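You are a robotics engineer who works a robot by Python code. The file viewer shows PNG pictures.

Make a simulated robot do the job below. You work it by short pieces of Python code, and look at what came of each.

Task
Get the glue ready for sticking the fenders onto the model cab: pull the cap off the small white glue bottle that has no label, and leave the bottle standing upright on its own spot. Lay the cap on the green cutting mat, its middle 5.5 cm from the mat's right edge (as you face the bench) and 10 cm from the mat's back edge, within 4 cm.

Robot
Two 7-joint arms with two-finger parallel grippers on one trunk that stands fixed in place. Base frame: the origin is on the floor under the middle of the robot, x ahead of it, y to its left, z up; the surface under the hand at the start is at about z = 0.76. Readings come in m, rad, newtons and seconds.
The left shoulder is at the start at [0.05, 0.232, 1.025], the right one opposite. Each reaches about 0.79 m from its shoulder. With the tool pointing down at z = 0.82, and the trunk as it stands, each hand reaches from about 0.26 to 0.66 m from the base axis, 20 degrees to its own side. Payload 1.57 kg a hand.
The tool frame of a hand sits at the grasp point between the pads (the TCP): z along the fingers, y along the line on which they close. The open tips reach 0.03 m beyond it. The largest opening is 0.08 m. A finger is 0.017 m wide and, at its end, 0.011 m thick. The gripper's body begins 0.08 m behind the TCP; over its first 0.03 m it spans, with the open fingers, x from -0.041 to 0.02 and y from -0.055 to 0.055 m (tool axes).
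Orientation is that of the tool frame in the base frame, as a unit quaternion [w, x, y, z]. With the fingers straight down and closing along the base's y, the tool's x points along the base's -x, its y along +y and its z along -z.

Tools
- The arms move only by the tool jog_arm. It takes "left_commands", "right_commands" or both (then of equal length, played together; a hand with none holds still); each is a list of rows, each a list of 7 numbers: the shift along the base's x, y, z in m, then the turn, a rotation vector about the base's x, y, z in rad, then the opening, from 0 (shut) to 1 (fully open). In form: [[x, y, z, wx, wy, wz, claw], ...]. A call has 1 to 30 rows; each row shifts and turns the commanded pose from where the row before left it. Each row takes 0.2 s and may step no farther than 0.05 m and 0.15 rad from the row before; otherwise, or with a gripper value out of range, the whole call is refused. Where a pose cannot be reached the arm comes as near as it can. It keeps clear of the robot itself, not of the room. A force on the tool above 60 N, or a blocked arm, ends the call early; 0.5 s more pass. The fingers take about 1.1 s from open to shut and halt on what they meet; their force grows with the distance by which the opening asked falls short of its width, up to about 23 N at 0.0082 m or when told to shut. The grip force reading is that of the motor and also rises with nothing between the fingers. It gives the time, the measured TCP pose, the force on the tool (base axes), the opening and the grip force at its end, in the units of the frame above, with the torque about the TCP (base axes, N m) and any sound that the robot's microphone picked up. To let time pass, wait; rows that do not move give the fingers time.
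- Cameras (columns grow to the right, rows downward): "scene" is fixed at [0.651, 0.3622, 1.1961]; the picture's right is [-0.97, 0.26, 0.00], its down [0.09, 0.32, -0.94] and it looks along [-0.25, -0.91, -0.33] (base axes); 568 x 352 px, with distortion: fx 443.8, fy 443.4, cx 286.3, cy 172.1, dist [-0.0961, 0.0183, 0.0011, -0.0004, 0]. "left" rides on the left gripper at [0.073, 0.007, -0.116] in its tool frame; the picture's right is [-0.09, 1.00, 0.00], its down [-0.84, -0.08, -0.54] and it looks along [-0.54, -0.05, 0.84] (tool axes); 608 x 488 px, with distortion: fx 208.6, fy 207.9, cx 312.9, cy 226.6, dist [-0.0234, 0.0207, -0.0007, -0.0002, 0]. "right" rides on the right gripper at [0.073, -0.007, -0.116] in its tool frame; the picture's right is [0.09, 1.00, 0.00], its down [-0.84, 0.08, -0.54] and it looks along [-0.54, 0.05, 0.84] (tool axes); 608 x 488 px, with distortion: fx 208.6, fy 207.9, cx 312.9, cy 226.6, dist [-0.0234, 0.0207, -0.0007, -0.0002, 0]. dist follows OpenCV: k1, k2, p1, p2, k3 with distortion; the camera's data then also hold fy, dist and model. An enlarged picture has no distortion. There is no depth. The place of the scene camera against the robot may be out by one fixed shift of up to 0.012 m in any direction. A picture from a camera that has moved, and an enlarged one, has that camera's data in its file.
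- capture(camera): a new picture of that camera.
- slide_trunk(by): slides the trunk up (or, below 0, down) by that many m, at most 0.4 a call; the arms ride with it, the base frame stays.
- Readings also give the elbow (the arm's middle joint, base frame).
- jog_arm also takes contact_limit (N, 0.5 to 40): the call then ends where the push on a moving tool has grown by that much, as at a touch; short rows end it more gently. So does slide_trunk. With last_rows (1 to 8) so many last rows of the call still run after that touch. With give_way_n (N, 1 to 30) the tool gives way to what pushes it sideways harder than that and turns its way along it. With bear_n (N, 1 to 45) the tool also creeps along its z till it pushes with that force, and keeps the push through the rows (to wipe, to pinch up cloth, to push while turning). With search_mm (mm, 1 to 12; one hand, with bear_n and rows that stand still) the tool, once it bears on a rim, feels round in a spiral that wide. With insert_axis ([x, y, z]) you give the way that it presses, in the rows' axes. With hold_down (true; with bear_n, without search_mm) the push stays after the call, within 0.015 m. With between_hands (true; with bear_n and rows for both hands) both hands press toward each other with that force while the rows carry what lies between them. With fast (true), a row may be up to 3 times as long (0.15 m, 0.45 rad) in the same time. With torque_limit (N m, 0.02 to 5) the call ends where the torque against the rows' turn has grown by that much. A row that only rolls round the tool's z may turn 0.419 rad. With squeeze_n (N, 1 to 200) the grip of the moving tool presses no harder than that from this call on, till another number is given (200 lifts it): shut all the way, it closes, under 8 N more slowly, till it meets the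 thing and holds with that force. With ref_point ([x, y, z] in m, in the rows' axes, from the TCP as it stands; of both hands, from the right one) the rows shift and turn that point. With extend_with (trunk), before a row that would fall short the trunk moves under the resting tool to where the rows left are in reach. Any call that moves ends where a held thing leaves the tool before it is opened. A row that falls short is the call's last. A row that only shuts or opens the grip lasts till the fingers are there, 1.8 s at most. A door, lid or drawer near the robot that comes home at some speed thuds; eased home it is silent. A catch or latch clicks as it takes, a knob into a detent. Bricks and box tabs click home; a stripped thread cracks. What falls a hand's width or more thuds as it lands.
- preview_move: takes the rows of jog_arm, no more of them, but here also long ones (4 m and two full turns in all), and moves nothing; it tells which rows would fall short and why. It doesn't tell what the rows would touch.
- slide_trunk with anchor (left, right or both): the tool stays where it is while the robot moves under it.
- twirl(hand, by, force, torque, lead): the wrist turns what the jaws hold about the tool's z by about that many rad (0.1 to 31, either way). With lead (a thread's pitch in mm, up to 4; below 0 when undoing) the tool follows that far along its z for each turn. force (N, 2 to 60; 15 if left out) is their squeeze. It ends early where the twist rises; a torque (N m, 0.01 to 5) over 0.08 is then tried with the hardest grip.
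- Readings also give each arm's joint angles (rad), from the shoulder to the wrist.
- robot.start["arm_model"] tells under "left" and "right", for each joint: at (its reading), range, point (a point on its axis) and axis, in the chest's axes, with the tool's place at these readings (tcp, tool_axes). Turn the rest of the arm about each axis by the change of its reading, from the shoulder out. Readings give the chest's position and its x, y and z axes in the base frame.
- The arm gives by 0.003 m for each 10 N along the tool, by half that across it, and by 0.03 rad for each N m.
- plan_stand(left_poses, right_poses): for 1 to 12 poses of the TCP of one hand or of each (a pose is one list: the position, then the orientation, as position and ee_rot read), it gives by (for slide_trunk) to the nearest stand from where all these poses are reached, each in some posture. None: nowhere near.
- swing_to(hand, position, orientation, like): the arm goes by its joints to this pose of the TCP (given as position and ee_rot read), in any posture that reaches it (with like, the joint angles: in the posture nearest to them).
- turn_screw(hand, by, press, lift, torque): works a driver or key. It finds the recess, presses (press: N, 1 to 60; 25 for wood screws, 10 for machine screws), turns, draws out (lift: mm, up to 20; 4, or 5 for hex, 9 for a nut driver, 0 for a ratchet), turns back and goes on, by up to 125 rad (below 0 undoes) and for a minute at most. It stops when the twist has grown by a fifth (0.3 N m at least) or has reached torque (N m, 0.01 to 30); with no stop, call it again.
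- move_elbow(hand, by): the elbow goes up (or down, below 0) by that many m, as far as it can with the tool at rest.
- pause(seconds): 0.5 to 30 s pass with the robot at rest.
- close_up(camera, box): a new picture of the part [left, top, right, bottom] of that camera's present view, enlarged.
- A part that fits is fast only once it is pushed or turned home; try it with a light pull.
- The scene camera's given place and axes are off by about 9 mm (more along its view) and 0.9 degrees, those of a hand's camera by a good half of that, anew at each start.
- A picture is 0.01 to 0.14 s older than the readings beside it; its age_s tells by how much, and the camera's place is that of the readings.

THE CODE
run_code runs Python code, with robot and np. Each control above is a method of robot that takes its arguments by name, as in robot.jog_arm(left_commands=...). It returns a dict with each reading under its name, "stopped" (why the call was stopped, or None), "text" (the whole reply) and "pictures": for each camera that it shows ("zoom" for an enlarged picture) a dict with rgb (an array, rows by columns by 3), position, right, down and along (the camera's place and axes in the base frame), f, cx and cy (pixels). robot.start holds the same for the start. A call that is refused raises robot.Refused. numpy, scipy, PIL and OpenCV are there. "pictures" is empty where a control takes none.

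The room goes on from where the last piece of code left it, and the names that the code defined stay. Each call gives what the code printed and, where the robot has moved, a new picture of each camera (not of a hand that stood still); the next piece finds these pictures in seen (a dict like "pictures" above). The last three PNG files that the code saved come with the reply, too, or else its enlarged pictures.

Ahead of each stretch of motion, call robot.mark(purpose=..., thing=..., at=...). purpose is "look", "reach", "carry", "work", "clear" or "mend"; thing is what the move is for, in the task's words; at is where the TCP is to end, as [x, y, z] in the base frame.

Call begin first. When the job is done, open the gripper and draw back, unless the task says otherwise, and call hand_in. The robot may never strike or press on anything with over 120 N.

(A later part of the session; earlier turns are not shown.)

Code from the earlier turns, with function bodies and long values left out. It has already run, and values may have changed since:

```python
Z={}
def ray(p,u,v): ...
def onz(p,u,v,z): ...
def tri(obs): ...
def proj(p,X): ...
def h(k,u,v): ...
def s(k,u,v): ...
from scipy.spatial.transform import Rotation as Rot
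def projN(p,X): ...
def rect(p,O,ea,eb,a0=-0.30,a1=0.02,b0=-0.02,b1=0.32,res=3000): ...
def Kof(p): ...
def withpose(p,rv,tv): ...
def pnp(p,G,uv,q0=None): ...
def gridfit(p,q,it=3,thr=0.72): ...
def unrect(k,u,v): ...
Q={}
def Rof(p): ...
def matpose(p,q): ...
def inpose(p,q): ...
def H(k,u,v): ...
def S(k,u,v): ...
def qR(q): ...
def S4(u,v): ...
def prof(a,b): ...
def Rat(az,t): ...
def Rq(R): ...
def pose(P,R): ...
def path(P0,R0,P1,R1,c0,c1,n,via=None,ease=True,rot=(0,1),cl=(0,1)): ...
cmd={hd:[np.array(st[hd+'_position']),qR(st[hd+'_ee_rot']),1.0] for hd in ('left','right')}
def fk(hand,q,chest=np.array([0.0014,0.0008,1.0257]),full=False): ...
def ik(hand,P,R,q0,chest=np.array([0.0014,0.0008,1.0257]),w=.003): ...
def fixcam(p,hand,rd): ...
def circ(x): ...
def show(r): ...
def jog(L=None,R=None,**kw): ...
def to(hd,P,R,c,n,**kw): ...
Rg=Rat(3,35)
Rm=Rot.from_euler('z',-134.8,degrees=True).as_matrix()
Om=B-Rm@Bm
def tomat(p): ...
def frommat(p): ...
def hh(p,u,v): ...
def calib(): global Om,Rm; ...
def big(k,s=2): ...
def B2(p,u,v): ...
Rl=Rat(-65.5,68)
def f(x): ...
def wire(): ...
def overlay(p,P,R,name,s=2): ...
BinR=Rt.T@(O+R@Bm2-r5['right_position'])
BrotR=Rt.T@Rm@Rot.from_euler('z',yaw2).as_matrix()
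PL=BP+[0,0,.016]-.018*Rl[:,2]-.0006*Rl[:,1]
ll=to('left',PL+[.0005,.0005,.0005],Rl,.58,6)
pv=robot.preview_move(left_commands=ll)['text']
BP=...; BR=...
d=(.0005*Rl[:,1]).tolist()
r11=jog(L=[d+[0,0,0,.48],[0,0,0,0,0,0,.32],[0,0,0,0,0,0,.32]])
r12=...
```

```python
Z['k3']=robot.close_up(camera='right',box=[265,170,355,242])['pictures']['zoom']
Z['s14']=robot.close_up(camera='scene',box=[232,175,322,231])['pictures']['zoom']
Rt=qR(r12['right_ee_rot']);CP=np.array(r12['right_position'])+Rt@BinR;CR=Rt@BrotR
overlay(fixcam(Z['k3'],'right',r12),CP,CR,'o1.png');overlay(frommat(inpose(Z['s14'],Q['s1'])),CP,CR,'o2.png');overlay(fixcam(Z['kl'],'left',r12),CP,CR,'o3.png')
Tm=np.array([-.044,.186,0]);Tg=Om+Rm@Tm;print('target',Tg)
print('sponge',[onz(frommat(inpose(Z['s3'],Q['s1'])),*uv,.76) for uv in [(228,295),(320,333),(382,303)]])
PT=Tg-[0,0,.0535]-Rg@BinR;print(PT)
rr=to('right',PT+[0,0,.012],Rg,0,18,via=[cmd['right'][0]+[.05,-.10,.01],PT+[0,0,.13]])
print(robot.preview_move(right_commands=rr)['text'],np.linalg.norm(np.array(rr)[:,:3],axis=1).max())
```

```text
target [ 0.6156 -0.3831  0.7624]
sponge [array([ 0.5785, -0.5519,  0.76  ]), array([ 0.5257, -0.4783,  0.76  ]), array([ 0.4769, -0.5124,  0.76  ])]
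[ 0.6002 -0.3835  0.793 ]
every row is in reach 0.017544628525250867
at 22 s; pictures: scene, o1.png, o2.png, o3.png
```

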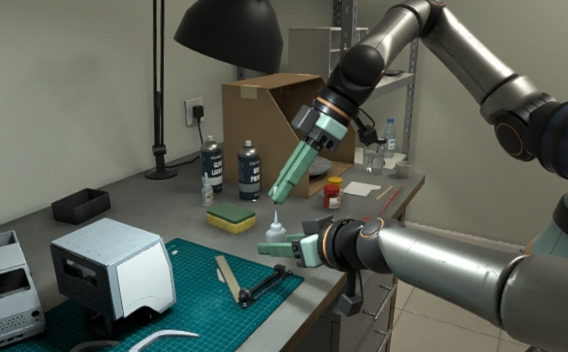

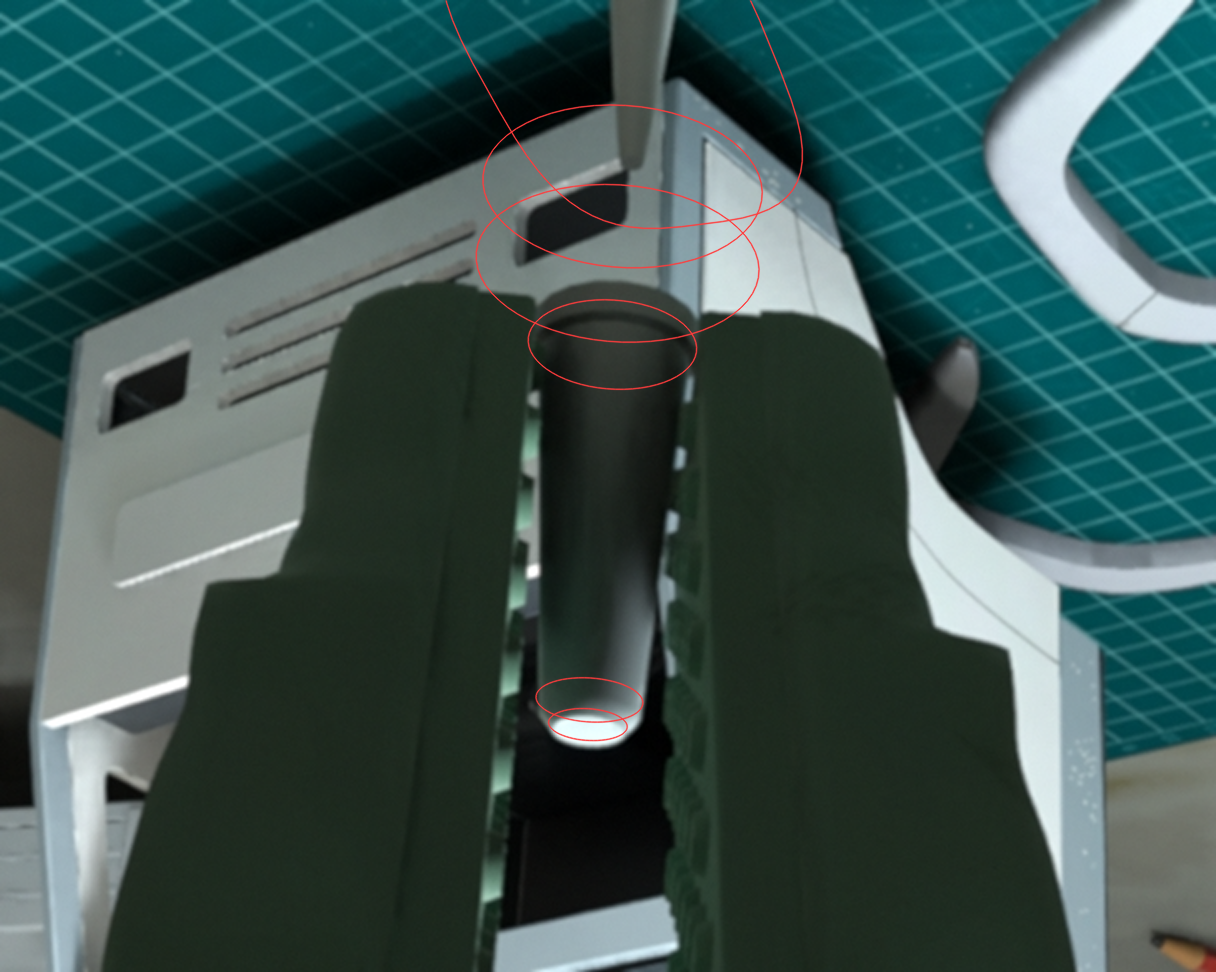

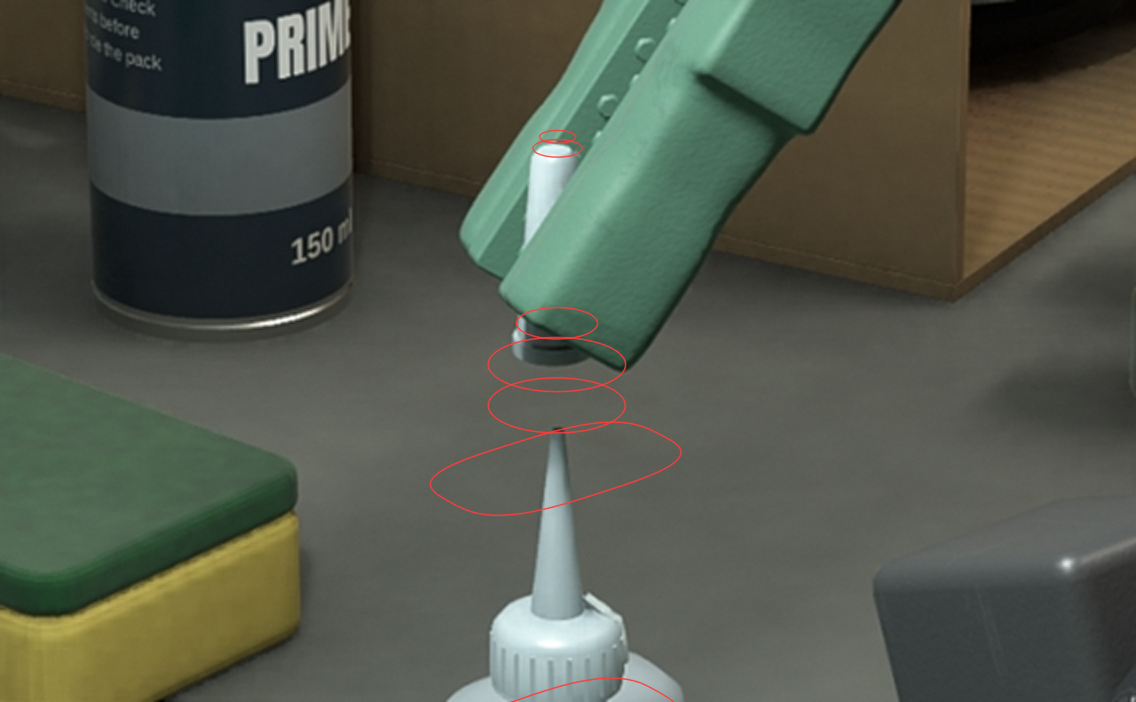

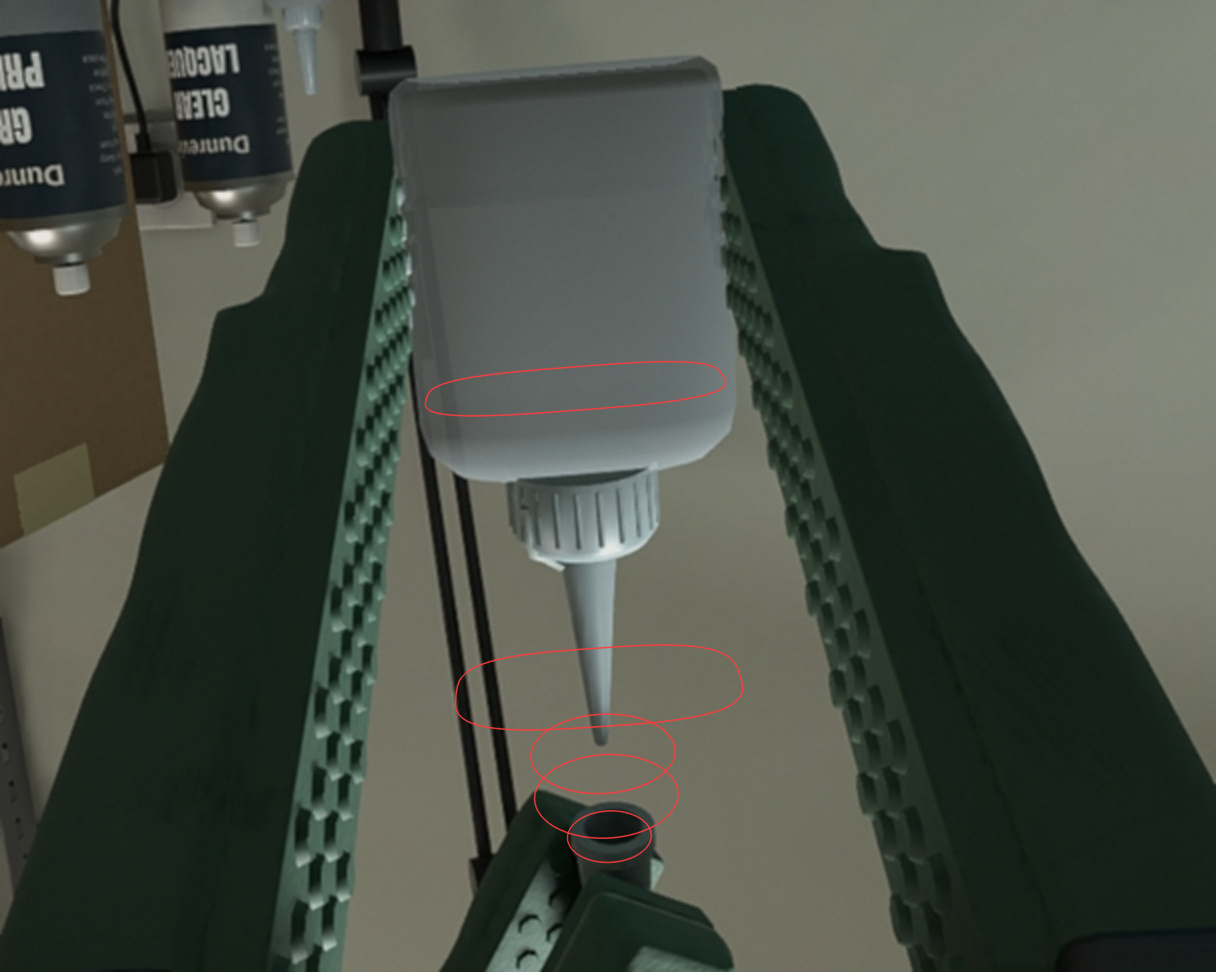

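```python
robot.mark(purpose='carry',thing='cap, onto the green cutting mat',at=PT.tolist())
rr=to('right',PT+[0,0,.008],Rg,0,16,via=[cmd['right'][0]+[.05,-.11,.01],PT+[0,0,.13]])
r13=jog(R=rr)
Z['m2']=robot.close_up(camera='right',box=[255,150,365,238])['pictures']['zoom']
Z['m3']=robot.close_up(camera='right',box=[190,30,510,260])['pictures']['zoom']
Z['s15']=robot.close_up(camera='scene',box=[155,225,255,287])['pictures']['zoom']
Q['m3']=gridfit(Z['m3'],tomat(fixcam(Z['m3'],'right',r13)),4)
pc=fixcam(Z['m3'],'right',r13);O,R=matpose(pc,Q['m3'])
Rt=qR(r13['right_ee_rot']);CP=np.array(r13['right_position'])+Rt@(BinR+BrotR@[0,0,.0535]);print('cap rim in mat frame',R.T@(CP-O),Rm.T@(CP-Om))
big('m2',1);big('s15')
```

```text
t 25.7 stopped None
left [ 0.4879 -0.2447  0.8545] err [ 0.0002 -0.0009  0.0004] [ 0.0014  0.0047 -0.0005] F [0.3, 0.2, 0.4] T [0.0, 0.01, 0.03] open 0.0328 grip 22.9 q [1.499, -0.035, -1.796, 1.361, -2.574, 0.291, -2.079]
right [ 0.5988 -0.3839  0.8011] err [-0.0014 -0.0004  0.0001] [ 0.0007  0.0034 -0.0018] F [0.2, 1.0, 0.1] T [0.0, 0.02, 0.01] open 0.0081 grip 22.9 q [-1.038, 2.313, 0.515, 1.447, -1.377, 0.447, -2.67]
{"right joints allow a turn about the tool's z of": [6.109, -0.349], 'trunk travel left (down, up)': [-0.194, 0.249], 'chest position': [0.0002, 0.0006, 1.0248]}
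n 226 rms 0.12284930328634745
cap rim in mat frame [-0.0445  0.1851  0.0077] [-0.0426  0.1849  0.008 ]
at 26 s; pictures: scene, right, m2.png, s15.png
```

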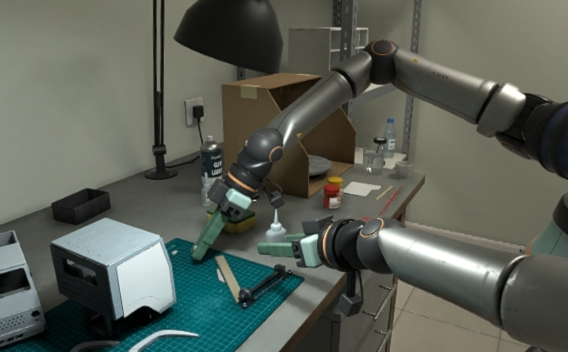

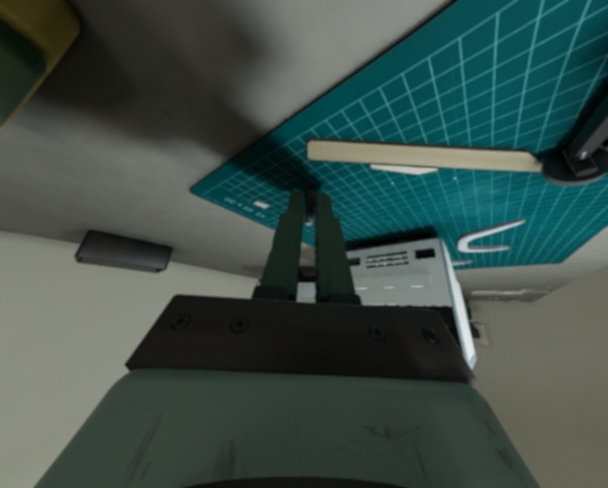

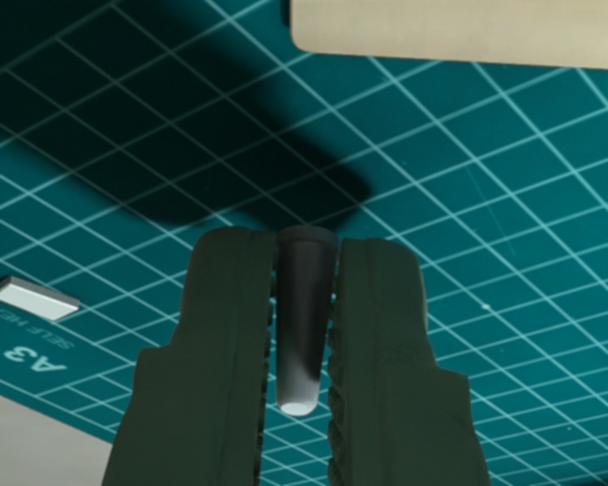

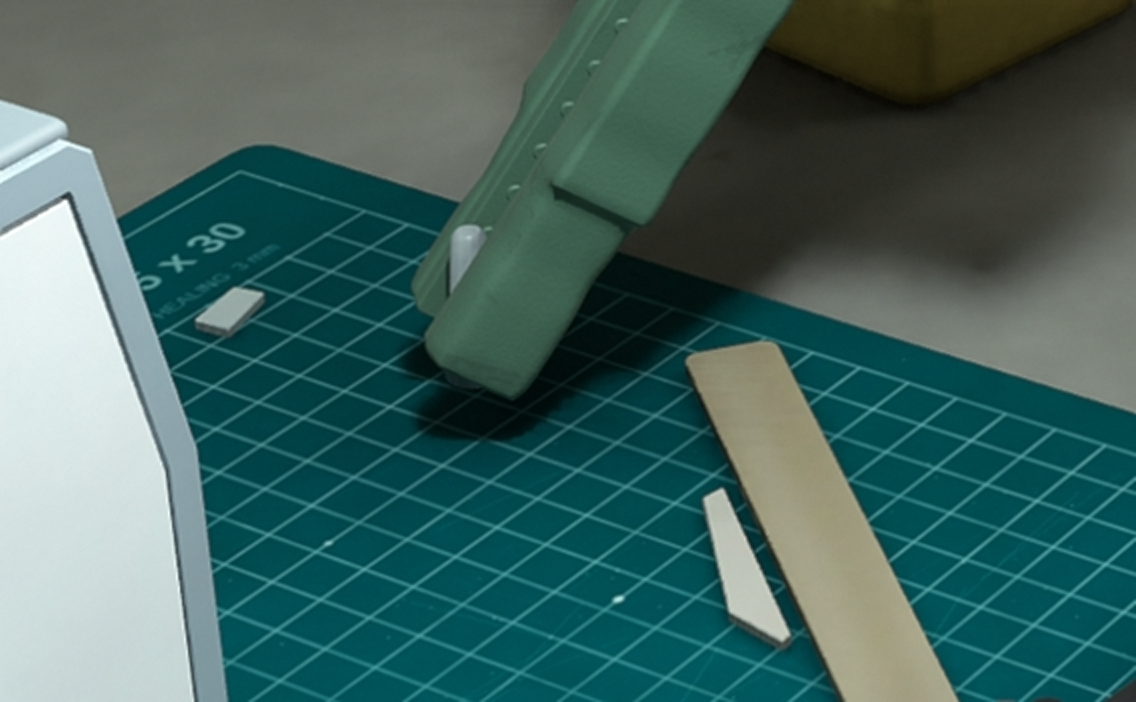

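```python
r14=jog(R=[[0,0,-dz,0,0,0,0] for dz in (.002,.002,.0015,.001,.0006,.0004,.0004)]+[[0]*7]*2,contact_limit=2.0)
print(r14.get('right_mean force'))
Z['n2']=robot.close_up(camera='right',box=[255,150,365,238])['pictures']['zoom']
Z['n3']=robot.close_up(camera='right',box=[190,30,510,260])['pictures']['zoom']
Z['s16']=robot.close_up(camera='scene',box=[155,225,255,287])['pictures']['zoom']
Q['n3']=gridfit(Z['n3'],tomat(fixcam(Z['n3'],'right',r14)),4)
pc=fixcam(Z['n3'],'right',r14);O,R=matpose(pc,Q['n3'])
Rt=qR(r14['right_ee_rot']);CP=np.array(r14['right_position'])+Rt@(BinR+BrotR@[0,0,.0535]);print('cap rim in mat frame',R.T@(CP-O),Rm.T@(CP-Om))
big('n2',2);big('s16')
```

```text
t 27.7 stopped None
left [ 0.4879 -0.2446  0.8545] err [ 0.0002 -0.0008  0.0004] [ 0.0014  0.0047 -0.0005] F [0.3, 1.0, 0.4] T [0.02, 0.02, 0.01] open 0.0328 grip 22.7 q [1.499, -0.035, -1.796, 1.361, -2.574, 0.291, -2.079]
right [ 0.5987 -0.3833  0.7938] err [-0.0015  0.0002  0.0007] [ 0.0026  0.0035 -0.0012] F [0.6, 0.3, 0.9] T [-0.02, 0.0, 0.04] open 0.0081 grip 23.0 q [-1.056, 2.318, 0.51, 1.443, -1.384, 0.429, -2.662]
{"right joints allow a turn about the tool's z of": [6.109, -0.349], 'trunk travel left (down, up)': [-0.194, 0.249], 'chest position': [0.0002, 0.0006, 1.0248]}
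[-0.1, 0.04, 0.11]
n 208 rms 0.12164098715806154
cap rim in mat frame [-0.0443  0.1851  0.0007] [-0.043   0.1843  0.0007]
at 28 s; pictures: scene, right, n2.png, s16.png
```

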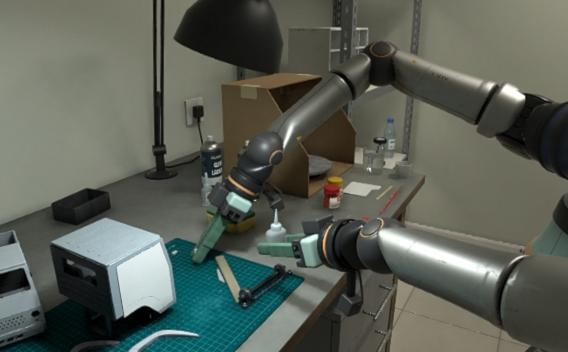

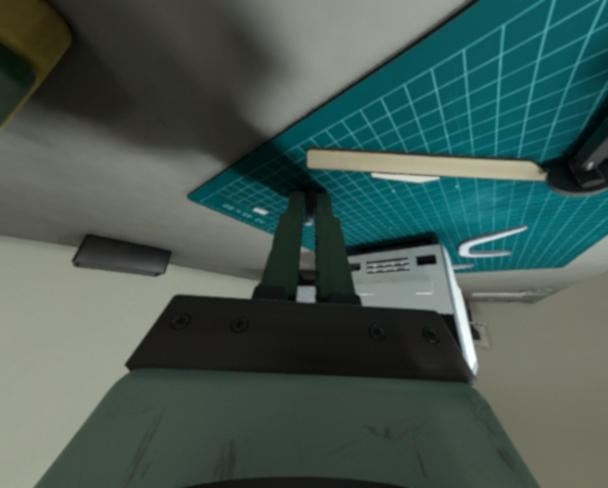

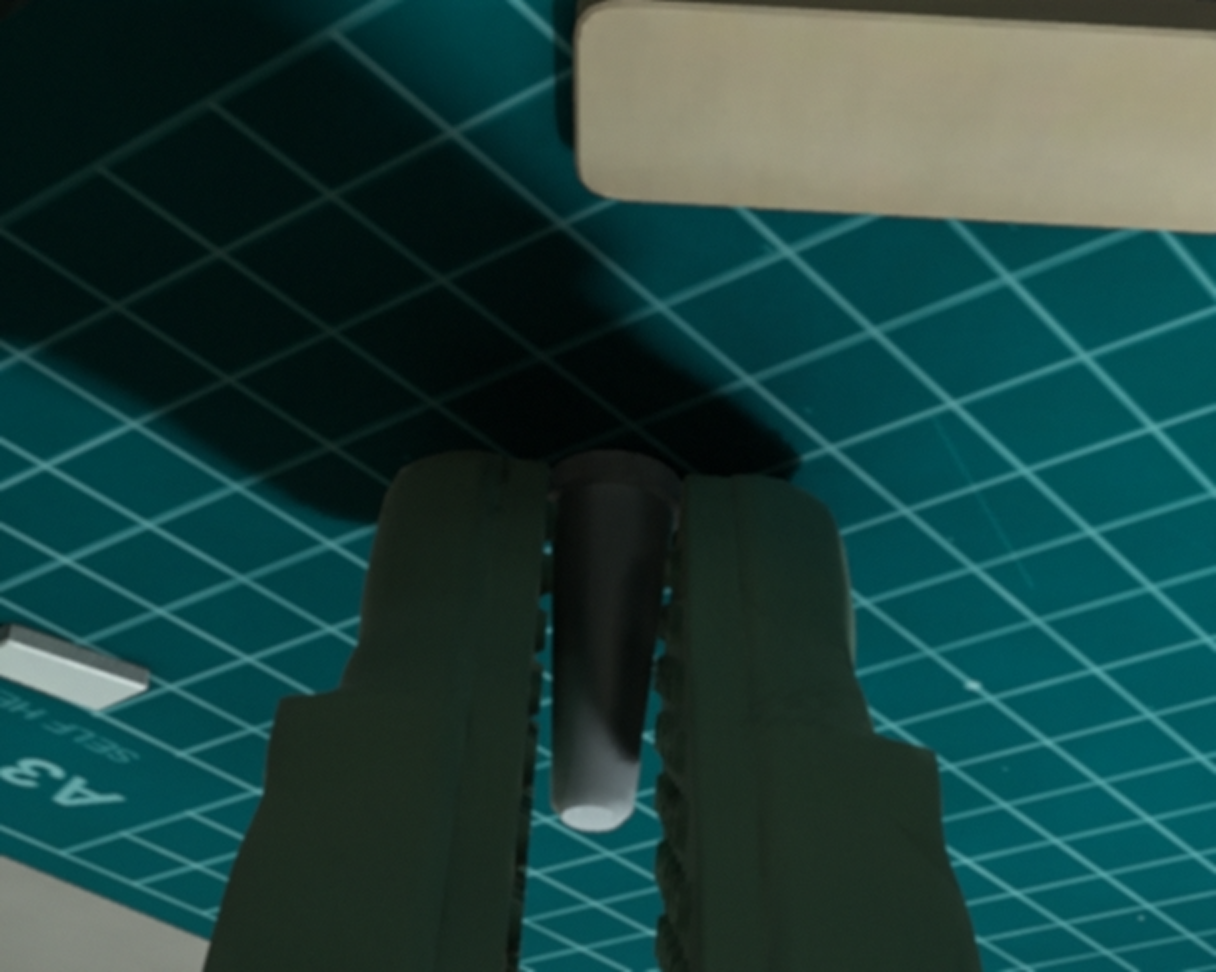

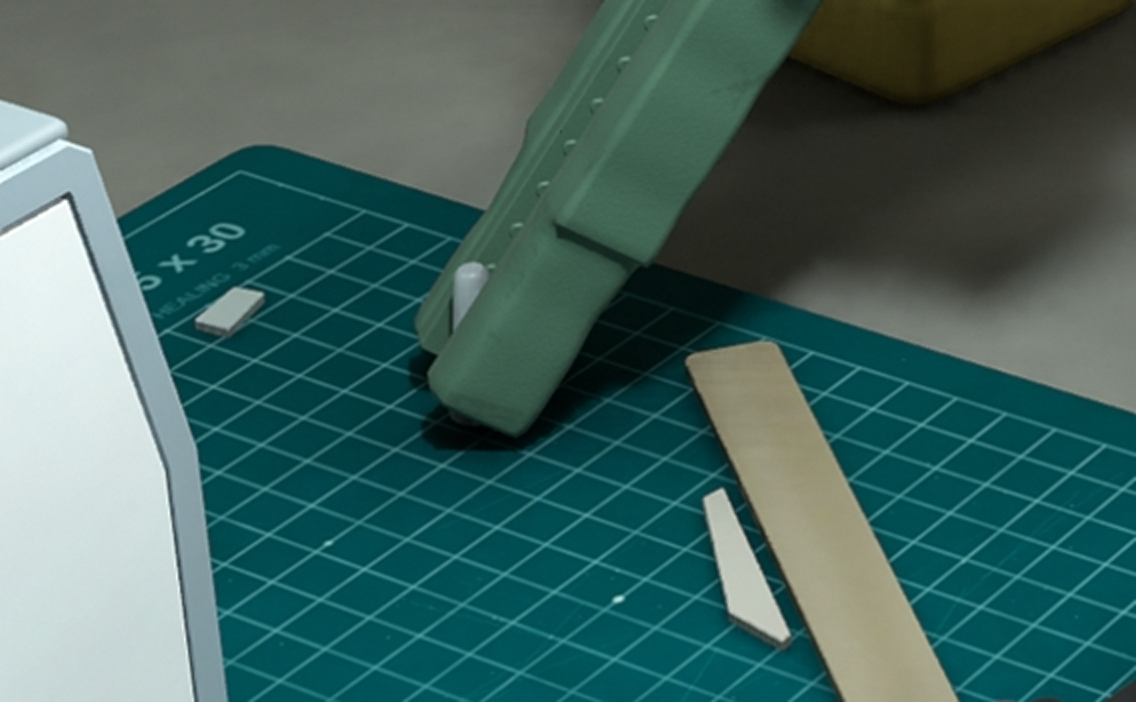

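```python
print(tri([B2(inpose(Z['n2'],Q['n3']),590,818),B2(inpose(Z['s16'],Q['s1']),471,269)]))
r15=jog(R=[[0,0,-.0005,0,0,0,0],[0,0,-.0004,0,0,0,0]]+[[0]*7]*2)
print(r15.get('right_mean force'))
```

```text
(array([-0.0445,  0.1851,  0.0274]), [0.0002, 0.0002])
t 28.6 stopped None
left [ 0.4878 -0.2446  0.8545] err [ 0.0001 -0.0008  0.0004] [ 0.0014  0.0047 -0.0005] F [0.6, -0.3, 0.1] T [-0.01, -0.01, 0.02] open 0.0328 grip 22.5 q [1.499, -0.035, -1.796, 1.361, -2.574, 0.291, -2.079]
right [ 0.6005 -0.3829  0.7937] err [0.0003 0.0006 0.0015] [ 0.0026  0.0035 -0.0012] F [-0.5, 0.0, 0.3] T [-0.01, 0.0, 0.0] open 0.0081 grip 23.1 q [-1.058, 2.32, 0.51, 1.442, -1.386, 0.426, -2.66]
{"right joints allow a turn about the tool's z of": [6.109, -0.349], 'trunk travel left (down, up)': [-0.194, 0.249], 'chest position': [0.0002, 0.0006, 1.0248]}
[0.13, 0.45, 0.03]
at 29 s; pictures: scene
```

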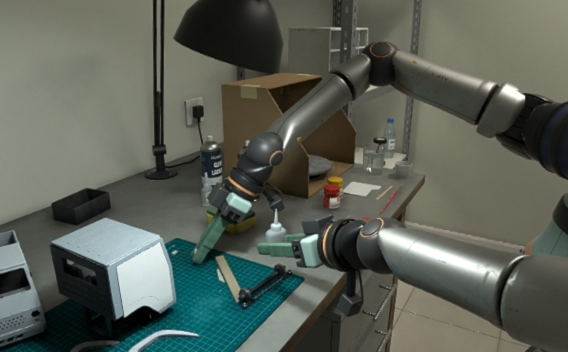

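```python
Z['p2']=robot.close_up(camera='right',box=[255,150,365,238])['pictures']['zoom']
Z['p3']=robot.close_up(camera='right',box=[190,30,510,260])['pictures']['zoom']
Z['s17']=robot.close_up(camera='scene',box=[155,225,255,287])['pictures']['zoom']
Q['p3']=gridfit(Z['p3'],tomat(fixcam(Z['p3'],'right',r15)),4)
pc=fixcam(Z['p3'],'right',r15);O,R=matpose(pc,Q['p3'])
Rt=qR(r15['right_ee_rot']);CP=np.array(r15['right_position'])+Rt@(BinR+BrotR@[0,0,.0535]);print('cap rim in mat frame',R.T@(CP-O),Rm.T@(CP-Om))
lp=robot.capture(camera='left')['pictures']['left'];u,v=proj(fixcam(lp,'left',r15),CP);print(u,v)
Z['pl']=robot.close_up(camera='left',box=[int(u-40),int(v-25),int(u+40),int(v+39)])['pictures']['zoom']
big('p2',2);big('s17');big('pl')
```

```text
n 202 rms 0.1166573876941492
cap rim in mat frame [-0.0443  0.1852 -0.0002] [-0.0445  0.1853  0.0006]
360.8362260380726 133.48902547471954
at 29 s; pictures: p2.png, s17.png, pl.png
```

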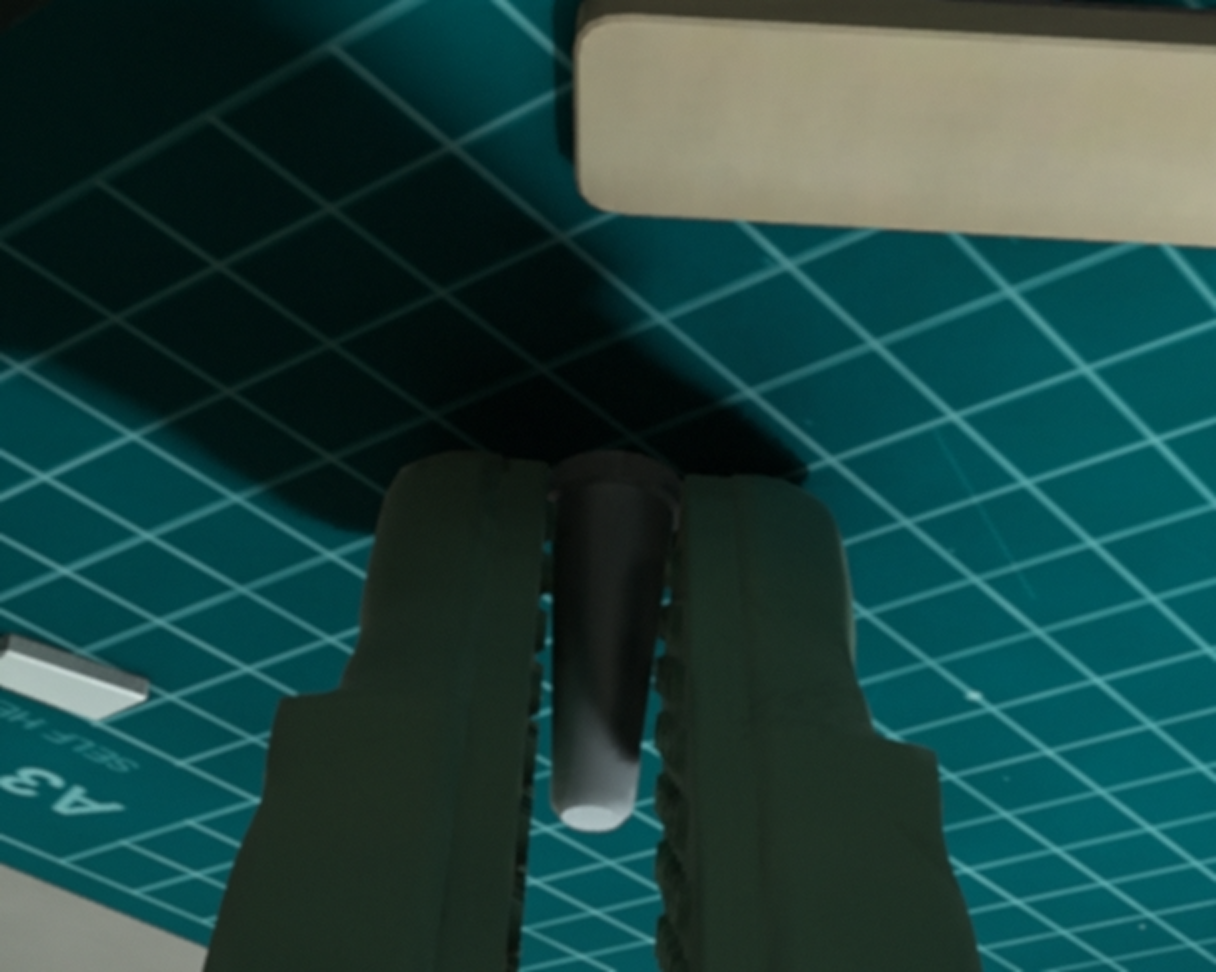

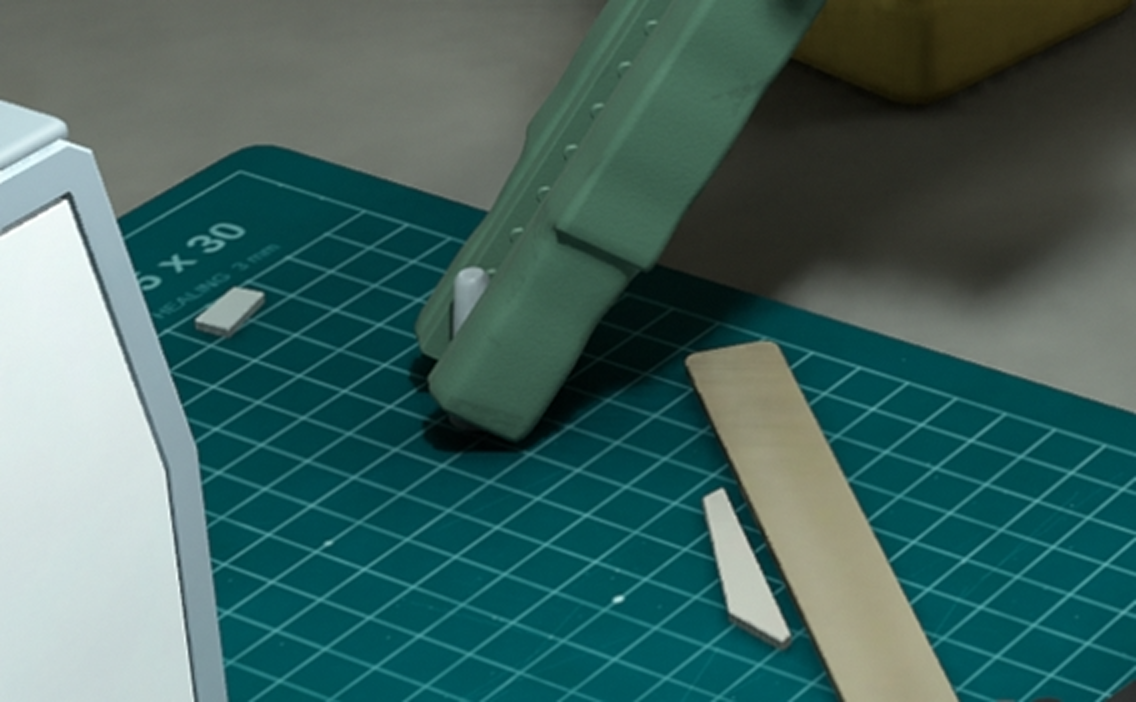

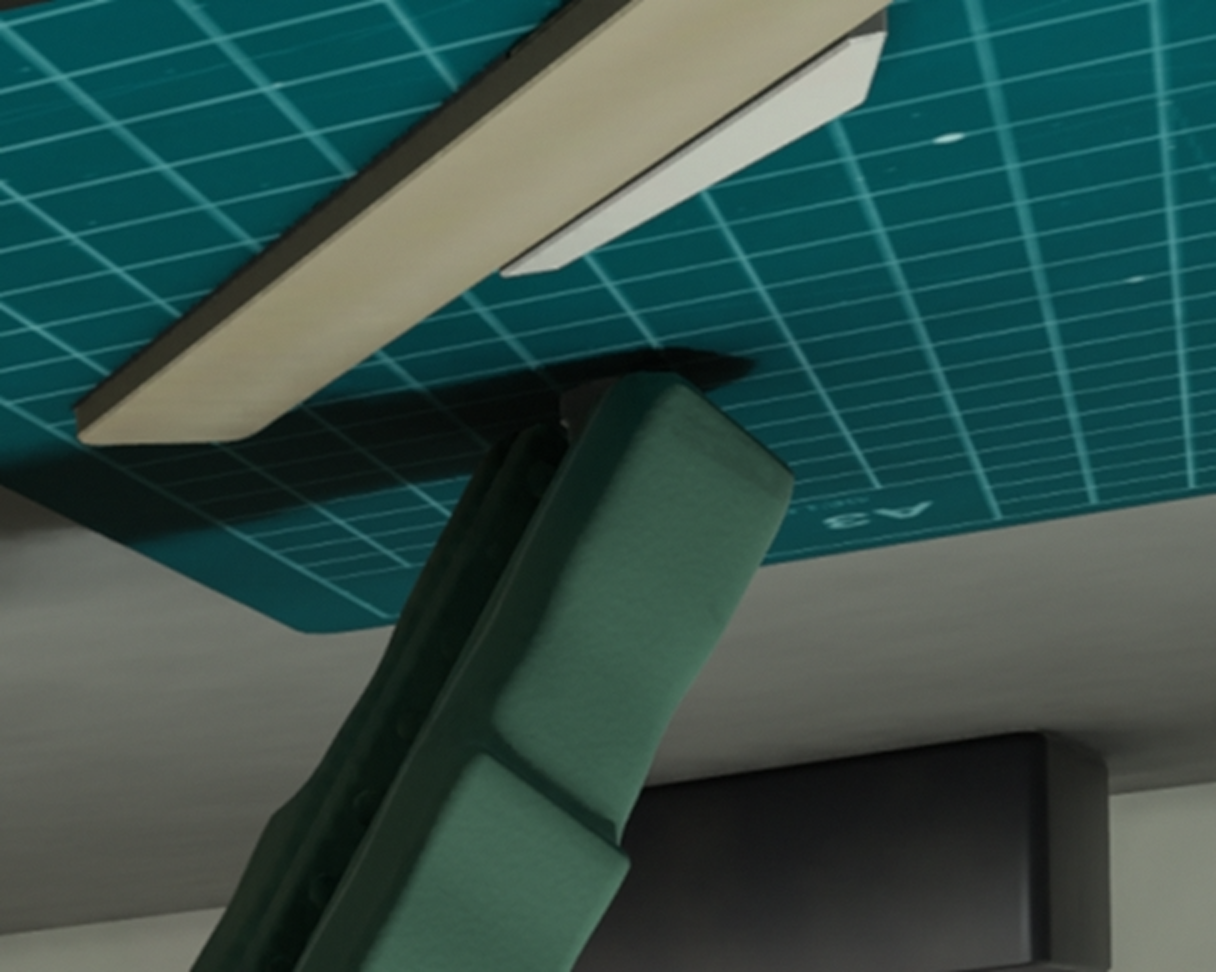

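```python
robot.mark(purpose='clear',thing='cap',at=(cmd['right'][0]+[-.015,0,.04]).tolist())
r16=jog(R=[[0,0,0,0,0,0,.4]])
Z['s18']=robot.close_up(camera='scene',box=[155,225,255,287])['pictures']['zoom'];big('s18',1)
Z['q2']=robot.close_up(camera='right',box=[255,150,365,238])['pictures']['zoom'];big('q2',1)
BH=np.array([0.4942,-0.2592,0.8305])
Rb=Rat(24,30);ax=np.array([np.cos(np.radians(24)),np.sin(np.radians(24)),0])
Pb=BH+[0,0,.030]+.0045*ax-.029*Rb[:,2];Pbpre=Pb-.035*Rb[:,2]
from scipy.spatial import cKDTree
def boxpts(lo,hi,d=.002):
    g=np.stack(np.meshgrid(*[np.linspace(a,b,max(2,int((b-a)/d)+1)) for a,b in zip(lo,hi)]),-1).reshape(-1,3)
    return g[(np.isclose(g,lo)|np.isclose(g,hi)).any(1)]
def handpts(op):
    o=op/2;L=[]
    for s_ in (1,-1):
        L+= [boxpts([-.0085,o,.007],[.0085,o+.011,.03])*[1,s_,1],boxpts([-.0095,o,-.08],[.0095,o+.016,.007])*[1,s_,1]]
    L+=[boxpts([-.041,-.055,-.11],[.02,.055,-.08],.005),boxpts([-.055,-.055,-.17],[.045,.055,-.11],.006),boxpts([.05,-.03,-.15],[.1,.03,-.1],.006)]
    return np.vstack(L)
Lp=handpts(.0328)@qR(r16['left_ee_rot']).T+r16['left_position'];TL=cKDTree(Lp)
t=np.linspace(0,2*np.pi,30)
bot=np.vstack([np.c_[r_*np.cos(t),r_*np.sin(t),np.full(30,z)] for r_,z in [(.001,.078),(.002,.07),(.003,.06),(.0085,.051),(.0085,.045)]]+[wire()[1]@BR.T])+BH;TB=cKDTree(bot)
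CPm=CP.copy();TC=cKDTree(np.vstack([np.c_[r_*np.cos(t),r_*np.sin(t),np.full(30,z)] for r_,z in [(.005,0),(.004,.01),(.003,.02),(.003,.027)]])+CPm)
def clear(rows):
    P=cmd['right'][0].copy();R=cmd['right'][1].copy()
    for w in rows:
        P=P+w[:3];R=Rot.from_rotvec(w[3:6]).as_matrix()@R;X=handpts(w[6]*.08)@R.T+P
        print(P,'left %.4f bottle %.4f cap %.4f'%(TL.query(X)[0].min(),TB.query(X)[0].min(),TC.query(X)[0].min()))
rr=to('right',Pbpre,Rb,.4,18,via=[cmd['right'][0]+[-.04,0,.15],Pbpre-.13*Rb[:,2]])
r2_=path(Pbpre,Rb,Pb,Rb,.4,.4,5)
clear(rr+r2_);print(robot.preview_move(right_commands=rr+r2_)['text'])
```

```text
t 29.4 stopped None
left [ 0.4879 -0.2446  0.8545] err [ 0.0002 -0.0008  0.0004] [ 0.0014  0.0047 -0.0005] F [0.2, -0.3, -0.4] T [-0.01, -0.01, 0.0] open 0.0328 grip 22.8 q [1.499, -0.035, -1.796, 1.361, -2.574, 0.291, -2.079]
right [ 0.6005 -0.3829  0.7937] err [0.0003 0.0006 0.0015] [ 0.0026  0.0035 -0.0012] F [0.0, 0.6, -0.5] T [0.01, 0.04, 0.02] open 0.0321 grip 0.1 q [-1.058, 2.32, 0.51, 1.442, -1.386, 0.426, -2.658]
{"right joints allow a turn about the tool's z of": [6.109, -0.349], 'trunk travel left (down, up)': [-0.194, 0.249], 'chest position': [0.0002, 0.0006, 1.0248]}
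[ 0.5976 -0.3833  0.8014] left 0.0556 bottle 0.0636 cap 0.0124
[ 0.5929 -0.3827  0.8157] left 0.0603 bottle 0.0652 cap 0.0126
[ 0.5857 -0.3811  0.834 ] left 0.0701 bottle 0.0685 cap 0.0242
[ 0.5758 -0.3781  0.8551] left 0.0806 bottle 0.0697 cap 0.0447
[ 0.5631 -0.3733  0.8774] left 0.0869 bottle 0.0705 cap 0.0692
[ 0.5481 -0.3665  0.8996] left 0.0824 bottle 0.0782 cap 0.0952
[ 0.5315 -0.358   0.9203] left 0.0778 bottle 0.0706 cap 0.1210
[ 0.5142 -0.3479  0.9383] left 0.0769 bottle 0.0610 cap 0.1456
[ 0.4974 -0.3368  0.9525] left 0.0784 bottle 0.0507 cap 0.1675
[ 0.4823 -0.3253  0.9622] left 0.0799 bottle 0.0448 cap 0.1854
[ 0.47   -0.3139  0.9669] left 0.0780 bottle 0.0434 cap 0.1984
[ 0.4613 -0.3032  0.9666] left 0.0727 bottle 0.0427 cap 0.2060
[ 0.4565 -0.2938  0.9619] left 0.0643 bottle 0.0396 cap 0.2082
[ 0.4554 -0.2859  0.9537] left 0.0536 bottle 0.0327 cap 0.2057
[ 0.4574 -0.2797  0.9432] left 0.0419 bottle 0.0248 cap 0.2000
[ 0.4613 -0.2751  0.9323] left 0.0307 bottle 0.0190 cap 0.1926
[ 0.4657 -0.2721  0.9226] left 0.0214 bottle 0.0160 cap 0.1854
[ 0.4691 -0.2704  0.9159] left 0.0151 bottle 0.0143 cap 0.1802
[ 0.4711 -0.2695  0.912 ] left 0.0115 bottle 0.0111 cap 0.1772
[ 0.4749 -0.2678  0.9049] left 0.0057 bottle 0.0076 cap 0.1718
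[ 0.4792 -0.2659  0.8966] left 0.0050 bottle 0.0071 cap 0.1659
[ 0.483  -0.2642  0.8895] left 0.0049 bottle 0.0069 cap 0.1610
[ 0.4851 -0.2633  0.8856] left 0.0036 bottle 0.0068 cap 0.1585
every row is in reach
at 29 s; pictures: scene, right, s18.png, q2.png
```

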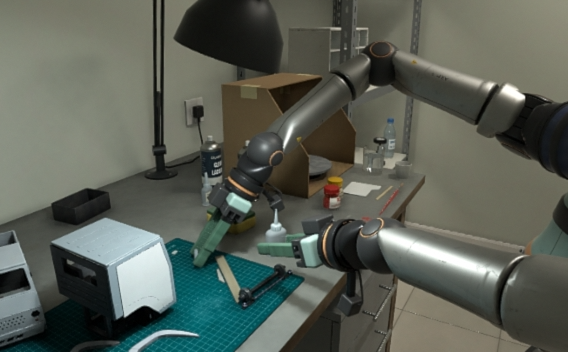

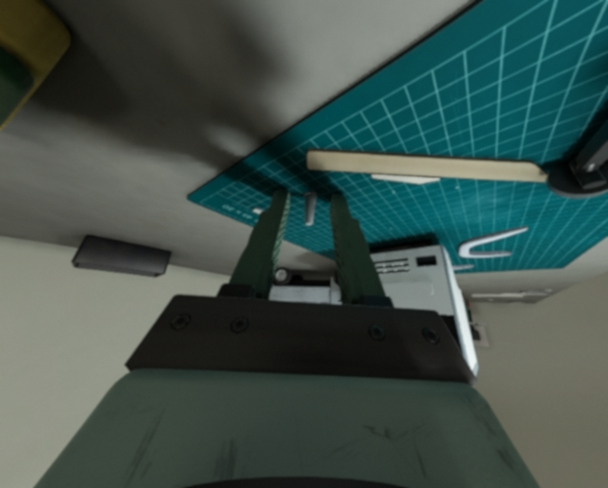

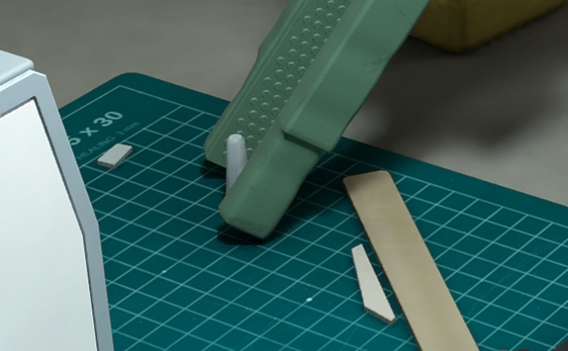

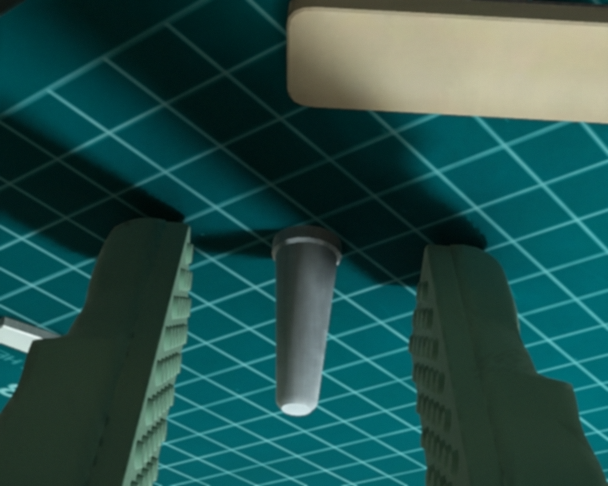

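```python
robot.mark(purpose='reach',thing='open glue bottle, held by the left hand',at=Pb.tolist())
r17=jog(R=rr)
Z['t2']=robot.close_up(camera='right',box=[225,120,405,264])['pictures']['zoom']
Z['tl']=robot.close_up(camera='left',box=[230,180,430,340])['pictures']['zoom']
Z['s19']=robot.close_up(camera='scene',box=[210,170,370,270])['pictures']['zoom']
overlay(fixcam(Z['t2'],'right',r17),BH,BR,'o1.png');overlay(fixcam(Z['tl'],'left',r17),BH,BR,'o2.png');big('s19')
```

```text
t 33.5 stopped None
left [ 0.4878 -0.2446  0.8545] err [ 0.0001 -0.0008  0.0004] [ 0.0014  0.0047 -0.0005] F [0.0, 1.3, -0.9] T [0.01, 0.01, -0.01] open 0.0328 grip 22.6 q [1.496, -0.035, -1.794, 1.36, -2.578, 0.29, -2.08]
right [ 0.4682 -0.2711  0.9166] err [-0.0009 -0.0007  0.0007] [-0.0001  0.0068 -0.0035] F [0.6, 0.0, -0.7] T [-0.02, -0.01, -0.02] open 0.0321 grip 0.0 q [-0.524, 2.129, 0.545, 2.028, -1.339, 0.829, -2.77]
{"right joints allow a turn about the tool's z of": [6.109, -0.175], 'trunk travel left (down, up)': [-0.194, 0.249], 'chest position': [-0.0002, -0.0014, 1.0262]}
at 33 s; pictures: scene, right, o1.png, o2.png, s19.png
```

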